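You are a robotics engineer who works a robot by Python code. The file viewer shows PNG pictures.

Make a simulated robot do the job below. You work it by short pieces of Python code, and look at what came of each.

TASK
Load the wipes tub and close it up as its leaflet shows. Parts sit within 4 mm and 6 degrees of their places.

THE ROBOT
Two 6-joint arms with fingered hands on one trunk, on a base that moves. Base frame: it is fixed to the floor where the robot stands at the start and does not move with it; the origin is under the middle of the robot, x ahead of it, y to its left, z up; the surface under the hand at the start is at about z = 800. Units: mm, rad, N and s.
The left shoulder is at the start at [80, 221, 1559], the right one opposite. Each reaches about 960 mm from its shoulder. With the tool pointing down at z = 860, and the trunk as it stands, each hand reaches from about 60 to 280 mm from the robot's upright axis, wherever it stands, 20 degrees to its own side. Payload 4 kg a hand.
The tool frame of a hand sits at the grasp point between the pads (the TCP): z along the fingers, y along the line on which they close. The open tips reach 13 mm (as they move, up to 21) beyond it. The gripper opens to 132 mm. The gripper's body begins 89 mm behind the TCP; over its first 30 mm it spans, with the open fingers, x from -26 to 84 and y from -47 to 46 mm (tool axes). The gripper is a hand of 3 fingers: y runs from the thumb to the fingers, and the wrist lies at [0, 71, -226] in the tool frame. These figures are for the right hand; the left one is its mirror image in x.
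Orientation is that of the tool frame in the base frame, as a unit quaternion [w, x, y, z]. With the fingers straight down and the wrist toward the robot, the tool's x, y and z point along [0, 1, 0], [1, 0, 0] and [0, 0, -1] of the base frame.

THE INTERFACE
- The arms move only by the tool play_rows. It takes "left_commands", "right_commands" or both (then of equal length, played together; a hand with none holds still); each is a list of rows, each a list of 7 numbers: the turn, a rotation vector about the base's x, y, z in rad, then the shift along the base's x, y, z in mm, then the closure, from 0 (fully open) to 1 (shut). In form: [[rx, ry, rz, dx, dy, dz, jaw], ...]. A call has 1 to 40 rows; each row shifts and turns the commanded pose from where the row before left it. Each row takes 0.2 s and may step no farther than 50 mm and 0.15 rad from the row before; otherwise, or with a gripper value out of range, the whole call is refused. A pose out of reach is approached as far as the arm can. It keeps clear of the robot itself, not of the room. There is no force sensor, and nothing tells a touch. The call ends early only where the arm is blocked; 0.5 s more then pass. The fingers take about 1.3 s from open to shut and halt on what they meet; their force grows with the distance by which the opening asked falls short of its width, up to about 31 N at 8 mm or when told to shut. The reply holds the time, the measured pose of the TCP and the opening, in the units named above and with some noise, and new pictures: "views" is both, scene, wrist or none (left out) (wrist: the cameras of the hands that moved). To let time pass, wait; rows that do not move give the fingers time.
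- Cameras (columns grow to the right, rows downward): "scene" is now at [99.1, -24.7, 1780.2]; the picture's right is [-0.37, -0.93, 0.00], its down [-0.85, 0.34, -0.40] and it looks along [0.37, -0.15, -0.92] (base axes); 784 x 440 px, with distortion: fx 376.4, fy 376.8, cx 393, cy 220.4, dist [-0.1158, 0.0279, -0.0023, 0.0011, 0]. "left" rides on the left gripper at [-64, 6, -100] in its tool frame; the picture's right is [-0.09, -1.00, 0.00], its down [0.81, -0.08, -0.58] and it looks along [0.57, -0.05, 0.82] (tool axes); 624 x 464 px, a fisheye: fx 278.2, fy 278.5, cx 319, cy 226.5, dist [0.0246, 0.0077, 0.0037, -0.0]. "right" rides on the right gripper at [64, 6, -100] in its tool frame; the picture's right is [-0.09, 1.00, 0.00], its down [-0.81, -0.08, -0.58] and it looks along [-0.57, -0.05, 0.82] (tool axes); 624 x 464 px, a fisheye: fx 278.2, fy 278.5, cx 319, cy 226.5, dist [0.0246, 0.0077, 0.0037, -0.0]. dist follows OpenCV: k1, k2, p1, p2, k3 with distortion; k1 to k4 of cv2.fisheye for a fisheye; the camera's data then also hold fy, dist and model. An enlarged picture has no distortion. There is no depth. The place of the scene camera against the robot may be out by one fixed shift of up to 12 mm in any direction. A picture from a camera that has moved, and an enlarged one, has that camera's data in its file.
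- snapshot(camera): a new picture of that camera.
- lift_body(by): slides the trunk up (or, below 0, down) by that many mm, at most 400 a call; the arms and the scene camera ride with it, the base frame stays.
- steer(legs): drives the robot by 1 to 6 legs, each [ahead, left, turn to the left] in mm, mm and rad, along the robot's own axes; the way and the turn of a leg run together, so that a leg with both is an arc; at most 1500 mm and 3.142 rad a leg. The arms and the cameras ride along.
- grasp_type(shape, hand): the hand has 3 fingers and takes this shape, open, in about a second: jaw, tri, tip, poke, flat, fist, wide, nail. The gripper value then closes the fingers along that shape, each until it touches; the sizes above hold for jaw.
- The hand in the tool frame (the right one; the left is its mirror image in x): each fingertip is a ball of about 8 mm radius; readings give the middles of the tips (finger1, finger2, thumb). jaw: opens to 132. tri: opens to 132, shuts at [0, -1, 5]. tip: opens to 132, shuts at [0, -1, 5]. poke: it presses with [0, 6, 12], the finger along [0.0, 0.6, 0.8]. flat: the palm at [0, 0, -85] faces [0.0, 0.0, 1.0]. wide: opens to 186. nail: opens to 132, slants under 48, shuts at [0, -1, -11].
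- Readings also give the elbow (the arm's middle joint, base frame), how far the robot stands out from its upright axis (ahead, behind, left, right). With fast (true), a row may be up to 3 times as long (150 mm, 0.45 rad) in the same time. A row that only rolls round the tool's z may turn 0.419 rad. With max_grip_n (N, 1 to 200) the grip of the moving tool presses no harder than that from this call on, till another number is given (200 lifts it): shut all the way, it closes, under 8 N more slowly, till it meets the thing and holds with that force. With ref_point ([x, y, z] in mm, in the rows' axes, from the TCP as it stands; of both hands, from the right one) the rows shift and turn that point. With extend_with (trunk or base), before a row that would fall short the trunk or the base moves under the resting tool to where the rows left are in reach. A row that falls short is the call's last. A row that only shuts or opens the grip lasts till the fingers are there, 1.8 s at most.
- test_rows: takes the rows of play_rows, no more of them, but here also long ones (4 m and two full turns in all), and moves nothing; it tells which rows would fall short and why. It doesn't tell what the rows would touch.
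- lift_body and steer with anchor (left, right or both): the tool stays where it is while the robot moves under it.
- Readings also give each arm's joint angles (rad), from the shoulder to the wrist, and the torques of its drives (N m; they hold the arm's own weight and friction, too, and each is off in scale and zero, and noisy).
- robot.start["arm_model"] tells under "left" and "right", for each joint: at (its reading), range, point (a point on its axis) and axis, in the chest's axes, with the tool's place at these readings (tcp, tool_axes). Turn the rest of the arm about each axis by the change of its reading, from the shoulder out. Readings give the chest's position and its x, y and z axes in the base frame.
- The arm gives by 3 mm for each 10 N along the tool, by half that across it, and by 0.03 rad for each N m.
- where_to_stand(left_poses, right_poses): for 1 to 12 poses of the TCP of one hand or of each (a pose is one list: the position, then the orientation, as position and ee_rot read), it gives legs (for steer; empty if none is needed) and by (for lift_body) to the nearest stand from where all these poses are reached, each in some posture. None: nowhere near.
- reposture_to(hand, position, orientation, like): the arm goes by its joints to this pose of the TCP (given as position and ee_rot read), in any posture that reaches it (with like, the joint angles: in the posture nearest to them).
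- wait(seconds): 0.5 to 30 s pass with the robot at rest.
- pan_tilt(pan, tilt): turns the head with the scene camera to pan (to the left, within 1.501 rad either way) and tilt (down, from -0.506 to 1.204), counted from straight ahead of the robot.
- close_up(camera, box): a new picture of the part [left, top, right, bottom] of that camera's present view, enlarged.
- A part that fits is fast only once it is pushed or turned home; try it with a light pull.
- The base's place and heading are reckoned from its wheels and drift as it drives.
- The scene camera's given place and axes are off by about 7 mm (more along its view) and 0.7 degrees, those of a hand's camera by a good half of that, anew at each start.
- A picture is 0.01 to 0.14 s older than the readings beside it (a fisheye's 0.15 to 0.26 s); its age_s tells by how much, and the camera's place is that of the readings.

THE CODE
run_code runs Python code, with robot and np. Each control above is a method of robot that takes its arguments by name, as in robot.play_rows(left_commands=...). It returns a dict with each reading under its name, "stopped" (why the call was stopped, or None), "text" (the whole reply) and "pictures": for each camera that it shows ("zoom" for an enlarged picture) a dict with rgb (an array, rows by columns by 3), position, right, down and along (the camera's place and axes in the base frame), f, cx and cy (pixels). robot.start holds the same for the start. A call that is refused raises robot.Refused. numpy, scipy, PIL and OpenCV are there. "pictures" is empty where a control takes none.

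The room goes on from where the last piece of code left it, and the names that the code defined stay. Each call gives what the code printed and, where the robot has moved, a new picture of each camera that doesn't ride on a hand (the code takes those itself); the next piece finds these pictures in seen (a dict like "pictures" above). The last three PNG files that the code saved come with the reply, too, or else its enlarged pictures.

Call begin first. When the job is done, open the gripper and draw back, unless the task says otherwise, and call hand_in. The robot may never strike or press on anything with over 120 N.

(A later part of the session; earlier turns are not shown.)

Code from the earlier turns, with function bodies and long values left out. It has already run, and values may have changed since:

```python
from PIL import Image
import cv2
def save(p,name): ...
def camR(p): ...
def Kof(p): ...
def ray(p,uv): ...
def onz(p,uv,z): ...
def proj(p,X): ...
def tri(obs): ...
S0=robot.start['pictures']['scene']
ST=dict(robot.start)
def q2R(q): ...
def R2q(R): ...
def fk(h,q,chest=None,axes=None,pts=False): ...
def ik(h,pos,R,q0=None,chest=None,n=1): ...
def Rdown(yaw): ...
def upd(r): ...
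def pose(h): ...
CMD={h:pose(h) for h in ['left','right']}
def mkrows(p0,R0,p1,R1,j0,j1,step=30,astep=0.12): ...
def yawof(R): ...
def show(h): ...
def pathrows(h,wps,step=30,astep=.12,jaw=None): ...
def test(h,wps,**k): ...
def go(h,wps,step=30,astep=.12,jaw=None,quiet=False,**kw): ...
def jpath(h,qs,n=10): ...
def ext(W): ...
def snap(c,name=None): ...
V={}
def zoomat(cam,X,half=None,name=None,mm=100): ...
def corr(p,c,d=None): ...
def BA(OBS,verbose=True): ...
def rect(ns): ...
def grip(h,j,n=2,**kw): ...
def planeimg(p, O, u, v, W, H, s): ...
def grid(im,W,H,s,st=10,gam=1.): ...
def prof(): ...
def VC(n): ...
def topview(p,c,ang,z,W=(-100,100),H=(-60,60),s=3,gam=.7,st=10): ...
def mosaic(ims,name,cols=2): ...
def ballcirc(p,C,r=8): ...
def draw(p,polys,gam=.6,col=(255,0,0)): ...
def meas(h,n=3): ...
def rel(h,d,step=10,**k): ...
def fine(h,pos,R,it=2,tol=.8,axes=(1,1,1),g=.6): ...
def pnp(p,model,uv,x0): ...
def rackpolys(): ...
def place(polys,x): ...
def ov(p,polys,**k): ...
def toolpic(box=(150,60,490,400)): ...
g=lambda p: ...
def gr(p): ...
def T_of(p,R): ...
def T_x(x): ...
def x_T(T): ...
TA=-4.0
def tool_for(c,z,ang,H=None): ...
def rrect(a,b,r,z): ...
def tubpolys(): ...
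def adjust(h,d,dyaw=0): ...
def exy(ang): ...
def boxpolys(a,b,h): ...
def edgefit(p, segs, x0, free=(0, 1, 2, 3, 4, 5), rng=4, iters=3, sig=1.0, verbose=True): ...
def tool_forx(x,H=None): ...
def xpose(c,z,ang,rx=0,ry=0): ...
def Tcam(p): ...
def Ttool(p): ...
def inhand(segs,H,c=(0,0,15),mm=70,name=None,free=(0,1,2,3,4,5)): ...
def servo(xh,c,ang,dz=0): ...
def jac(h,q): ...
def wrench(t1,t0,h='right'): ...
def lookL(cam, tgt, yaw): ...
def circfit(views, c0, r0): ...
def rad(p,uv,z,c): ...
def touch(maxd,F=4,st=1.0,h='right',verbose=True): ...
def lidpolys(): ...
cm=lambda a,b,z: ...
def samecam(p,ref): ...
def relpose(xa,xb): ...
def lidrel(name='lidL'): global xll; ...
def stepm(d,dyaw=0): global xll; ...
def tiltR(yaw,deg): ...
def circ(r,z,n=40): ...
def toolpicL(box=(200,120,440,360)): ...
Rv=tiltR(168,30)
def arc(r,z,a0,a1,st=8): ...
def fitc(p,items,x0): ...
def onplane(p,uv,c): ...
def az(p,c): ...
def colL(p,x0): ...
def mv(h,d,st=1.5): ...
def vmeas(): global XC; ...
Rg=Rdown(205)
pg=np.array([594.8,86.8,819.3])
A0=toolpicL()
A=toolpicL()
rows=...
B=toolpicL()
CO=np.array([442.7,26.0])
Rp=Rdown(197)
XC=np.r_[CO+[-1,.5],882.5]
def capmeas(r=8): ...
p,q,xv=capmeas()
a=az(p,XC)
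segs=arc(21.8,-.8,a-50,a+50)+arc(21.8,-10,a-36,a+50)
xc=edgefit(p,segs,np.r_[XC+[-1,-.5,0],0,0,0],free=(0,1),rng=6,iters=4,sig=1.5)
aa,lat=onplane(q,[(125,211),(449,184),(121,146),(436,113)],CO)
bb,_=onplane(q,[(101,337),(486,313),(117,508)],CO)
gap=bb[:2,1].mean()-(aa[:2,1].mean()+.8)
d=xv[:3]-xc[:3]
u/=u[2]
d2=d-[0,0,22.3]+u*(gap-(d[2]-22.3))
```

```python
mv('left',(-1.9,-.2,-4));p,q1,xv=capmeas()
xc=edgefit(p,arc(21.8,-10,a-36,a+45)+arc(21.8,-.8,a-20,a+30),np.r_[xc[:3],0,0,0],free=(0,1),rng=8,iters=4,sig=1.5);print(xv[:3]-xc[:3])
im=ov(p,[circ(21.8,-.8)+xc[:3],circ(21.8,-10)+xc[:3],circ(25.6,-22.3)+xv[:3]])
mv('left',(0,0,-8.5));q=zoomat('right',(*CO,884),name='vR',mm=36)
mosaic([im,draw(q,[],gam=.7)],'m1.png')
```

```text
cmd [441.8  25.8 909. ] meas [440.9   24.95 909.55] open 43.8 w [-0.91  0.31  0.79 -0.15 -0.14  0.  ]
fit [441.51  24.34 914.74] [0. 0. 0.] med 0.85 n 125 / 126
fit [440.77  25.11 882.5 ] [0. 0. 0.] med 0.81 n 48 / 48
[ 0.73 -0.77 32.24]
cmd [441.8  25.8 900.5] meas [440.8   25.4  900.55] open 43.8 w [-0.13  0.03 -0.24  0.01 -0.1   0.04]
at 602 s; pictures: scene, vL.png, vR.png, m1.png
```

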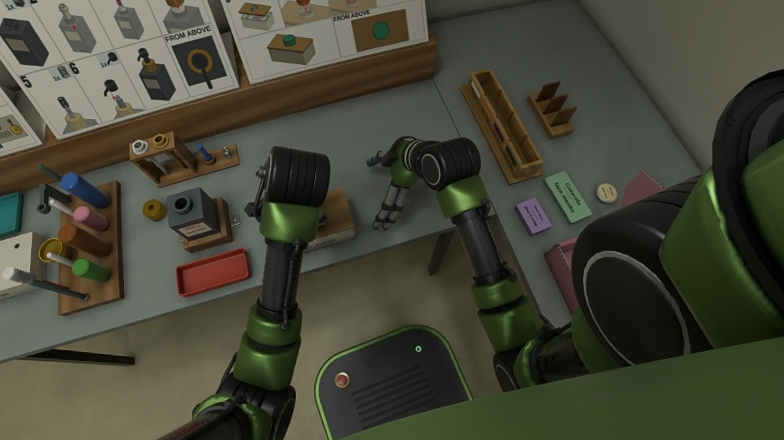

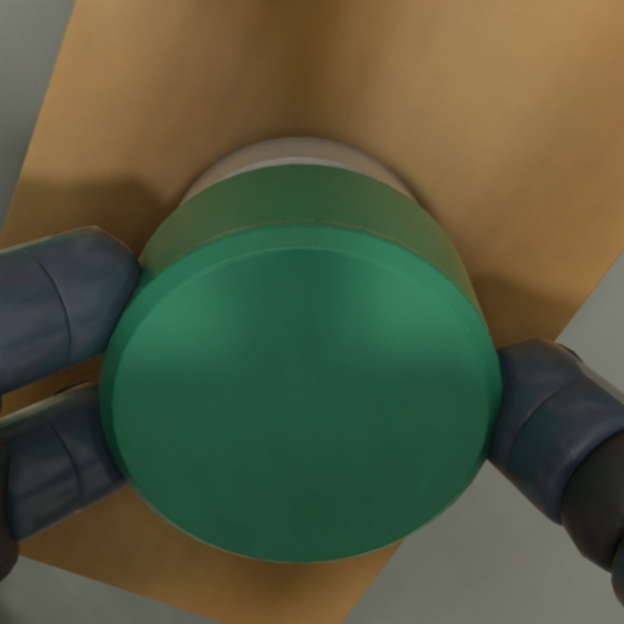

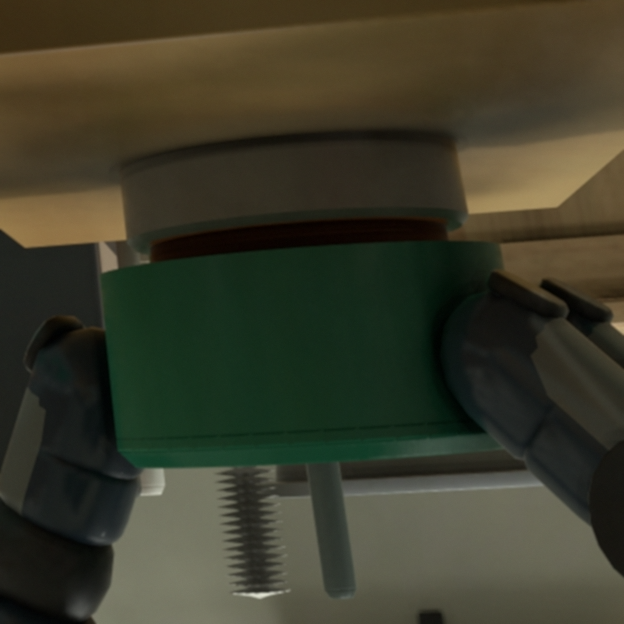

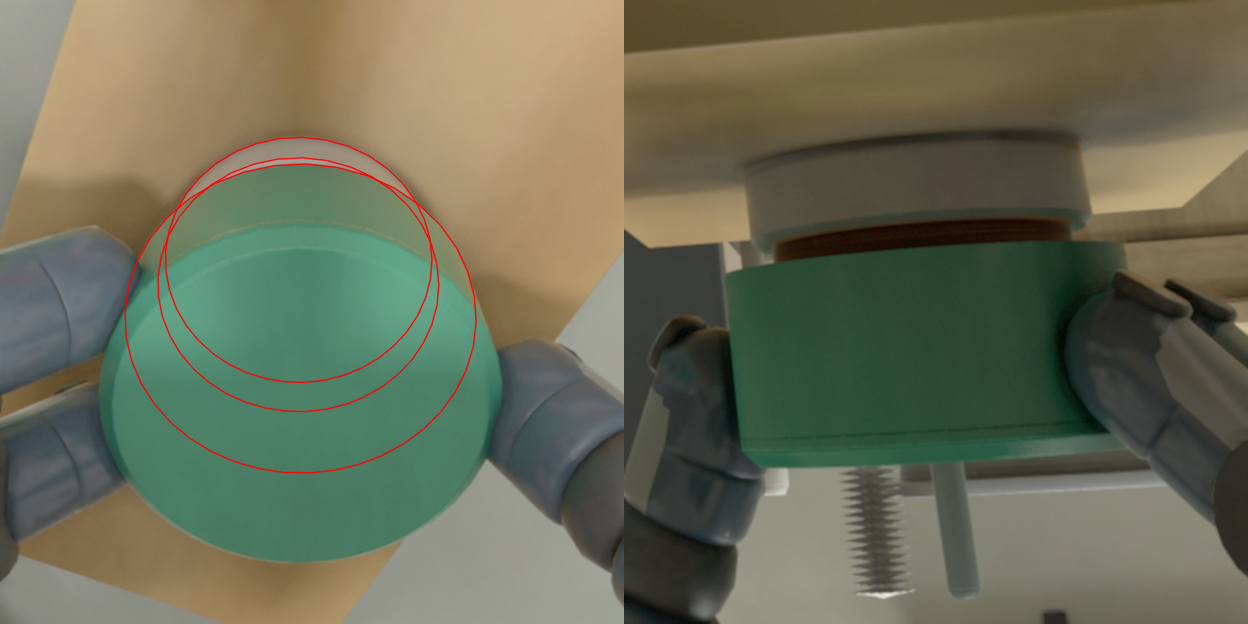

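```python
ims=[]
for i in range(12):
    w=mv('left',(0,0,-1.7));im=cv2.resize(draw(zoomat('right',(*CO,882),mm=36),[],gam=.7),(400,400));cv2.putText(im,'%.0f N'%w[2],(10,25),0,.8,(255,255,255),2);ims.append(im)
    if w[2]>12: break
mosaic(ims,'m2.png',cols=3)
```

```text
cmd [441.8  25.8 898.8] meas [440.2  23.8 899.6] open 43.8 w [ 0.09 -0.67  0.91  0.15  0.09  0.07]
cmd [441.8  25.8 897.1] meas [441.4  24.  897.1] open 43.8 w [-0.04  0.42  0.45 -0.17 -0.02  0.02]
cmd [441.8  25.8 895.4] meas [441.5  24.3 895.1] open 43.8 w [-1.28 -0.04  0.6   0.03 -0.15  0.1 ]
cmd [441.8  25.8 893.7] meas [441.   24.2 894.1] open 43.8 w [ 0.27 -0.27  1.04 -0.    0.14  0.08]
cmd [441.8  25.8 892. ] meas [441.   24.7 891.7] open 43.8 w [ 0.69 -0.33  0.37  0.01  0.15  0.05]
cmd [441.8  25.8 890.3] meas [440.6   24.05 890.  ] open 43.8 w [-0.04 -0.27  0.41  0.03  0.03  0.03]
cmd [441.8  25.8 888.6] meas [442.   24.9 887.8] open 43.8 w [-0.11 -0.43  1.26  0.01  0.01  0.04]
cmd [441.8  25.8 886.9] meas [442.   24.8 887.4] open 43.8 w [-1.06  0.16  3.78 -0.03 -0.13  0.03]
cmd [441.8  25.8 885.2] meas [441.5  24.9 887.3] open 43.9 w [-0.03 -0.24  9.01  0.23  0.28  0.2 ]
cmd [441.8  25.8 883.5] meas [441.3  24.9 887.1] open 43.9 w [ 0.68 -0.02 11.12  0.09  0.12  0.16]
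cmd [441.8  25.8 881.8] meas [441.   24.5 885.5] open 44.0 w [-0.42  0.44 15.11  0.15  0.2   0.2 ]
at 619 s; pictures: scene, m2.png
```

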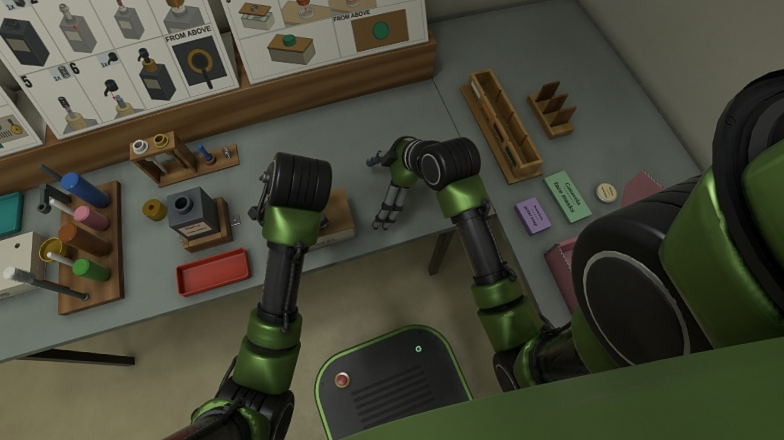

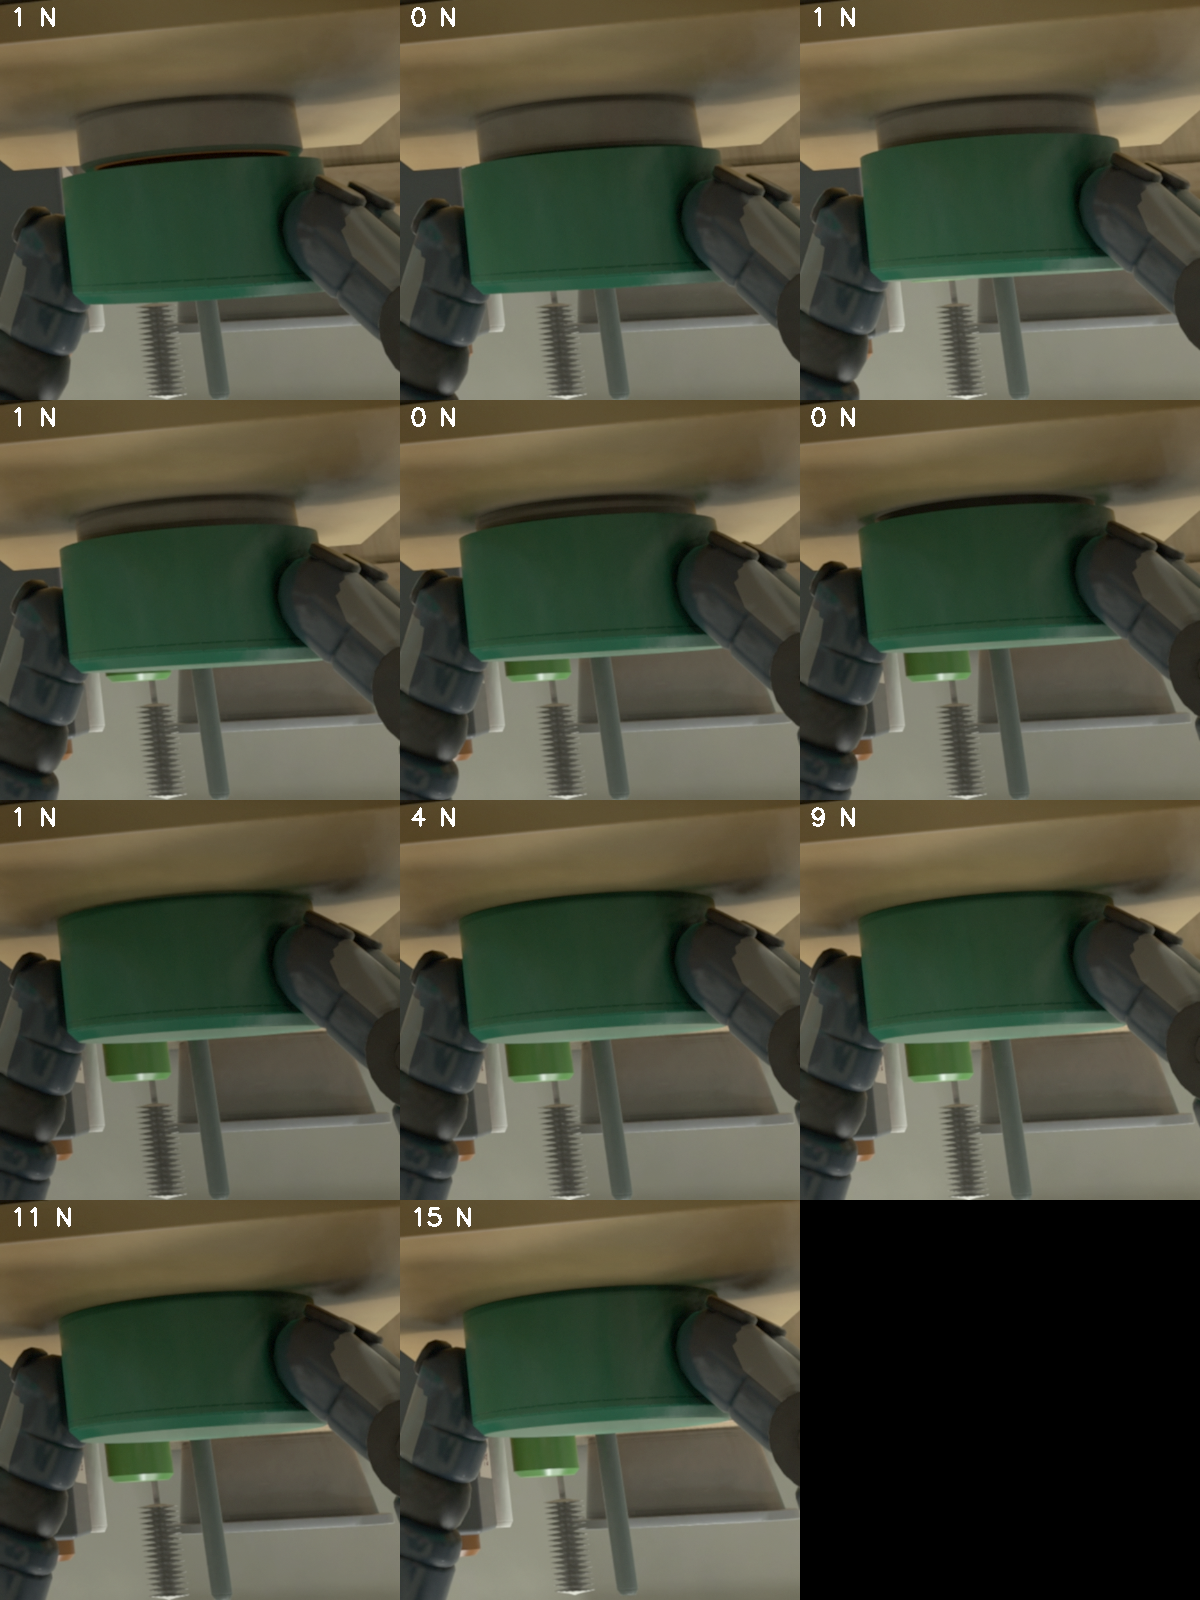

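```python
mv('left',(0,0,5.2));grip('left',.5,n=3,max_grip_n=200)
rel('left',(0,0,35),step=5,quiet=True);meas('left',1)
zoomat('right',(*CO,865),name='fR',mm=62)
go('left',[((450,110,975),Rdown(197))],step=20,jaw=.3);grip('left',0,n=2);meas('left',1)
zoomat('left',(*CO,865),name='fL',mm=90)
```

```text
cmd [441.8  25.8 887. ] meas [441.2  24.8 887.7] open 44.1 w [-0.31 -0.4   4.91  0.16  0.1   0.14]
jaw 0.5 open 65.4 [[-11.9, 41.6, 5.3], [11.7, 40.7, 5.3], [0.0, -41.9, 3.5]]
left pos [449.8 107.8 973.6] yaw -163.0 z-axis [-0.005, -0.006, -1.0] open 92.2 q [-0.412, 0.096, 0.0, 2.32, -0.442, -1.826, -2.676] chestz 1338.4 t 626.9
jaw 0 open 131.8 [[-12.3, 74.3, 4.6], [12.0, 74.0, 5.6], [-1.0, -74.6, 4.6]]
at 628 s; pictures: scene, fR.png, fL.png
```

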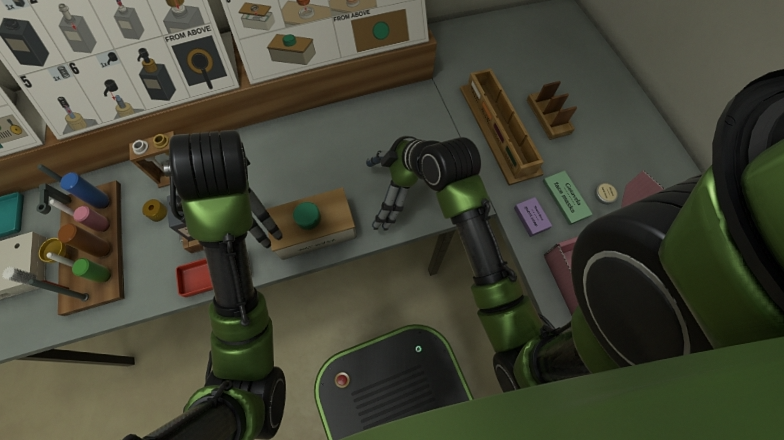

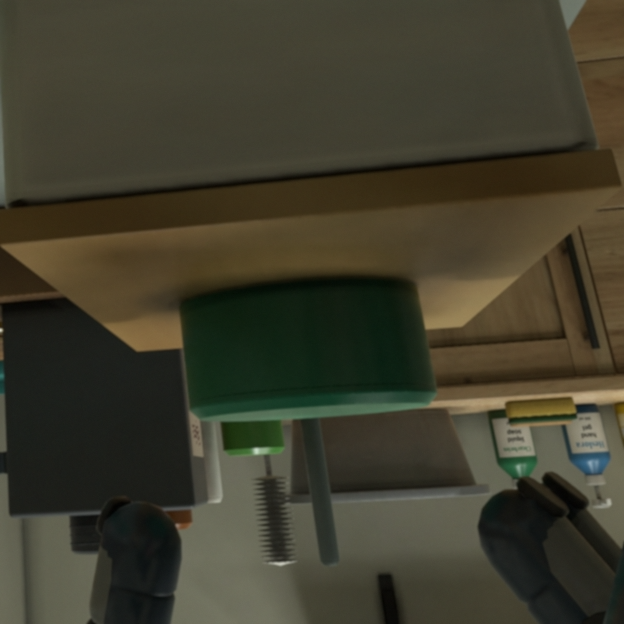

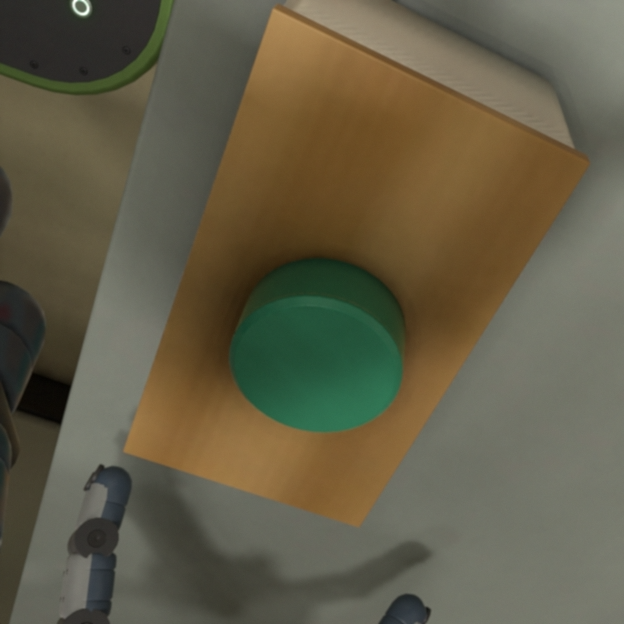

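```python
go('right',[((460,-200,900),Rv)],step=20)
go('left',[((470,200,1010),Rdown(200))],step=20)
upd(robot.lift_body(by=220))
for h in CMD: CMD[h]=pose(h)
upd(robot.wait(seconds=3));show('left');show('right')
s=snap('scene');mosaic([S0['rgb'],s['rgb']],'m1.png',cols=1)
z=zoomat('scene',(*CO,865),name='fS',mm=75)
p=V['fL'];xl=pnp(p,cm(45.8,83.6,8.8),[(273,10),(589,163),(123,452),(360,527)],xpose(CO,860,TA));a=az(p,CO)
xv=edgefit(p,arc(25.6,-1.8,a+100,a+260)+arc(25.6,-22.3,a-60,a+60),np.r_[xl[:2],xl[2]+8.8+22.3,0,0,0],free=(0,1),rng=10,iters=5,sig=1.5);print('cap - lid centre',xv[:2]-xl[:2])
```

```text
right pos [ 458.9 -200.4  900.5] yaw 168.2 z-axis [0.103, 0.492, -0.865] open 131.8 q [0.26, -0.162, 0.0, 2.238, 0.447, -1.344, -2.934] chestz 1338.4 t 630.0
left pos [ 467.6  199.3 1009.4] yaw -160.3 z-axis [-0.006, -0.005, -1.0] open 131.8 q [-0.138, 0.164, 0.0, 2.374, -0.314, -1.888, -2.861] chestz 1338.4 t 631.5
left pos [ 469.7  199.5 1228.2] yaw -160.3 z-axis [-0.007, -0.003, -1.0] open 131.8 q [-0.138, 0.171, 0.0, 2.375, -0.316, -1.895, -2.862] chestz 1555.8 t 637.9
right pos [ 458.4 -200.2 1120.5] yaw 168.2 z-axis [0.101, 0.491, -0.865] open 131.8 q [0.26, -0.161, 0.0, 2.246, 0.443, -1.354, -2.93] chestz 1555.8 t 637.9
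pnp [440.56  25.4  861.62] [ 0.1   0.54 -3.68] rms 0.32
fit [440.64  24.86 892.72] [0. 0. 0.] med 0.25 n 105 / 105
cap - lid centre [ 0.08 -0.53]
at 638 s; pictures: scene, m1.png, fS.png
```

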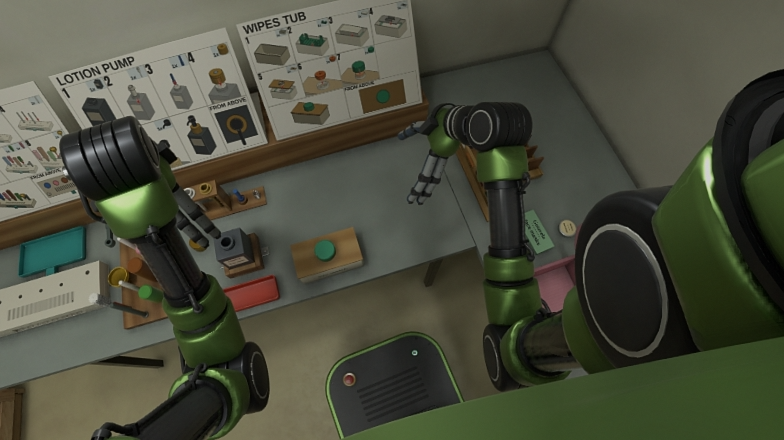

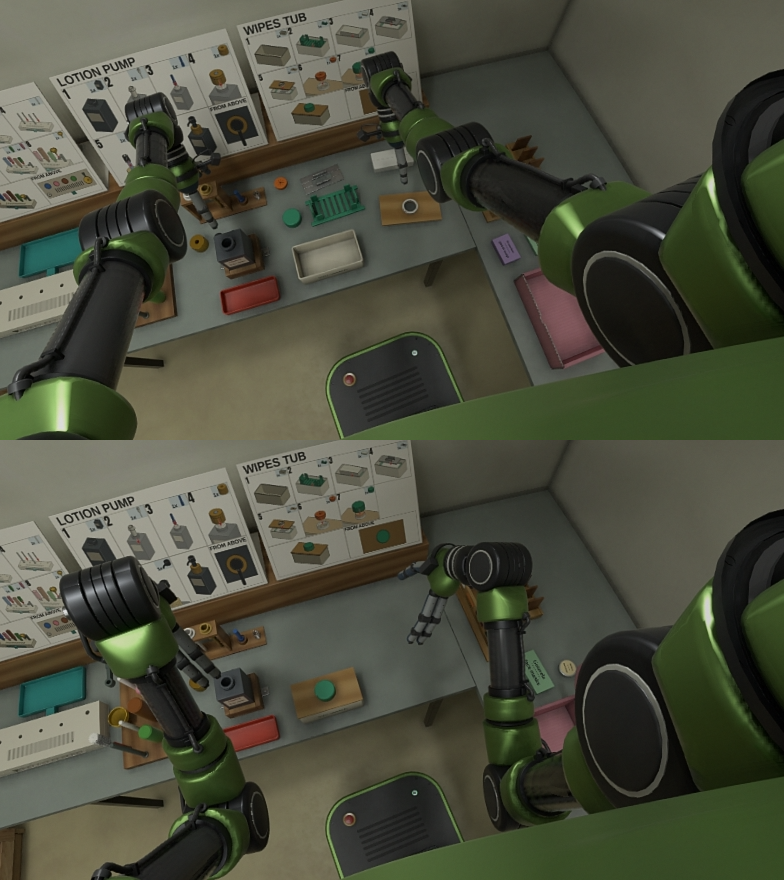

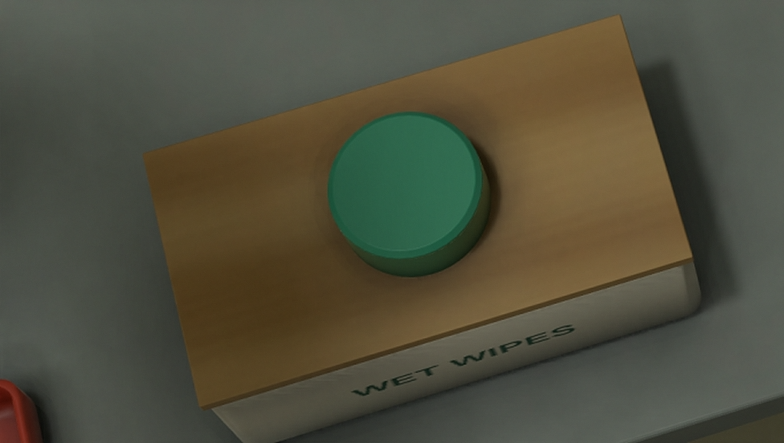

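Request:
hand_in()

```text
Handed in.
```

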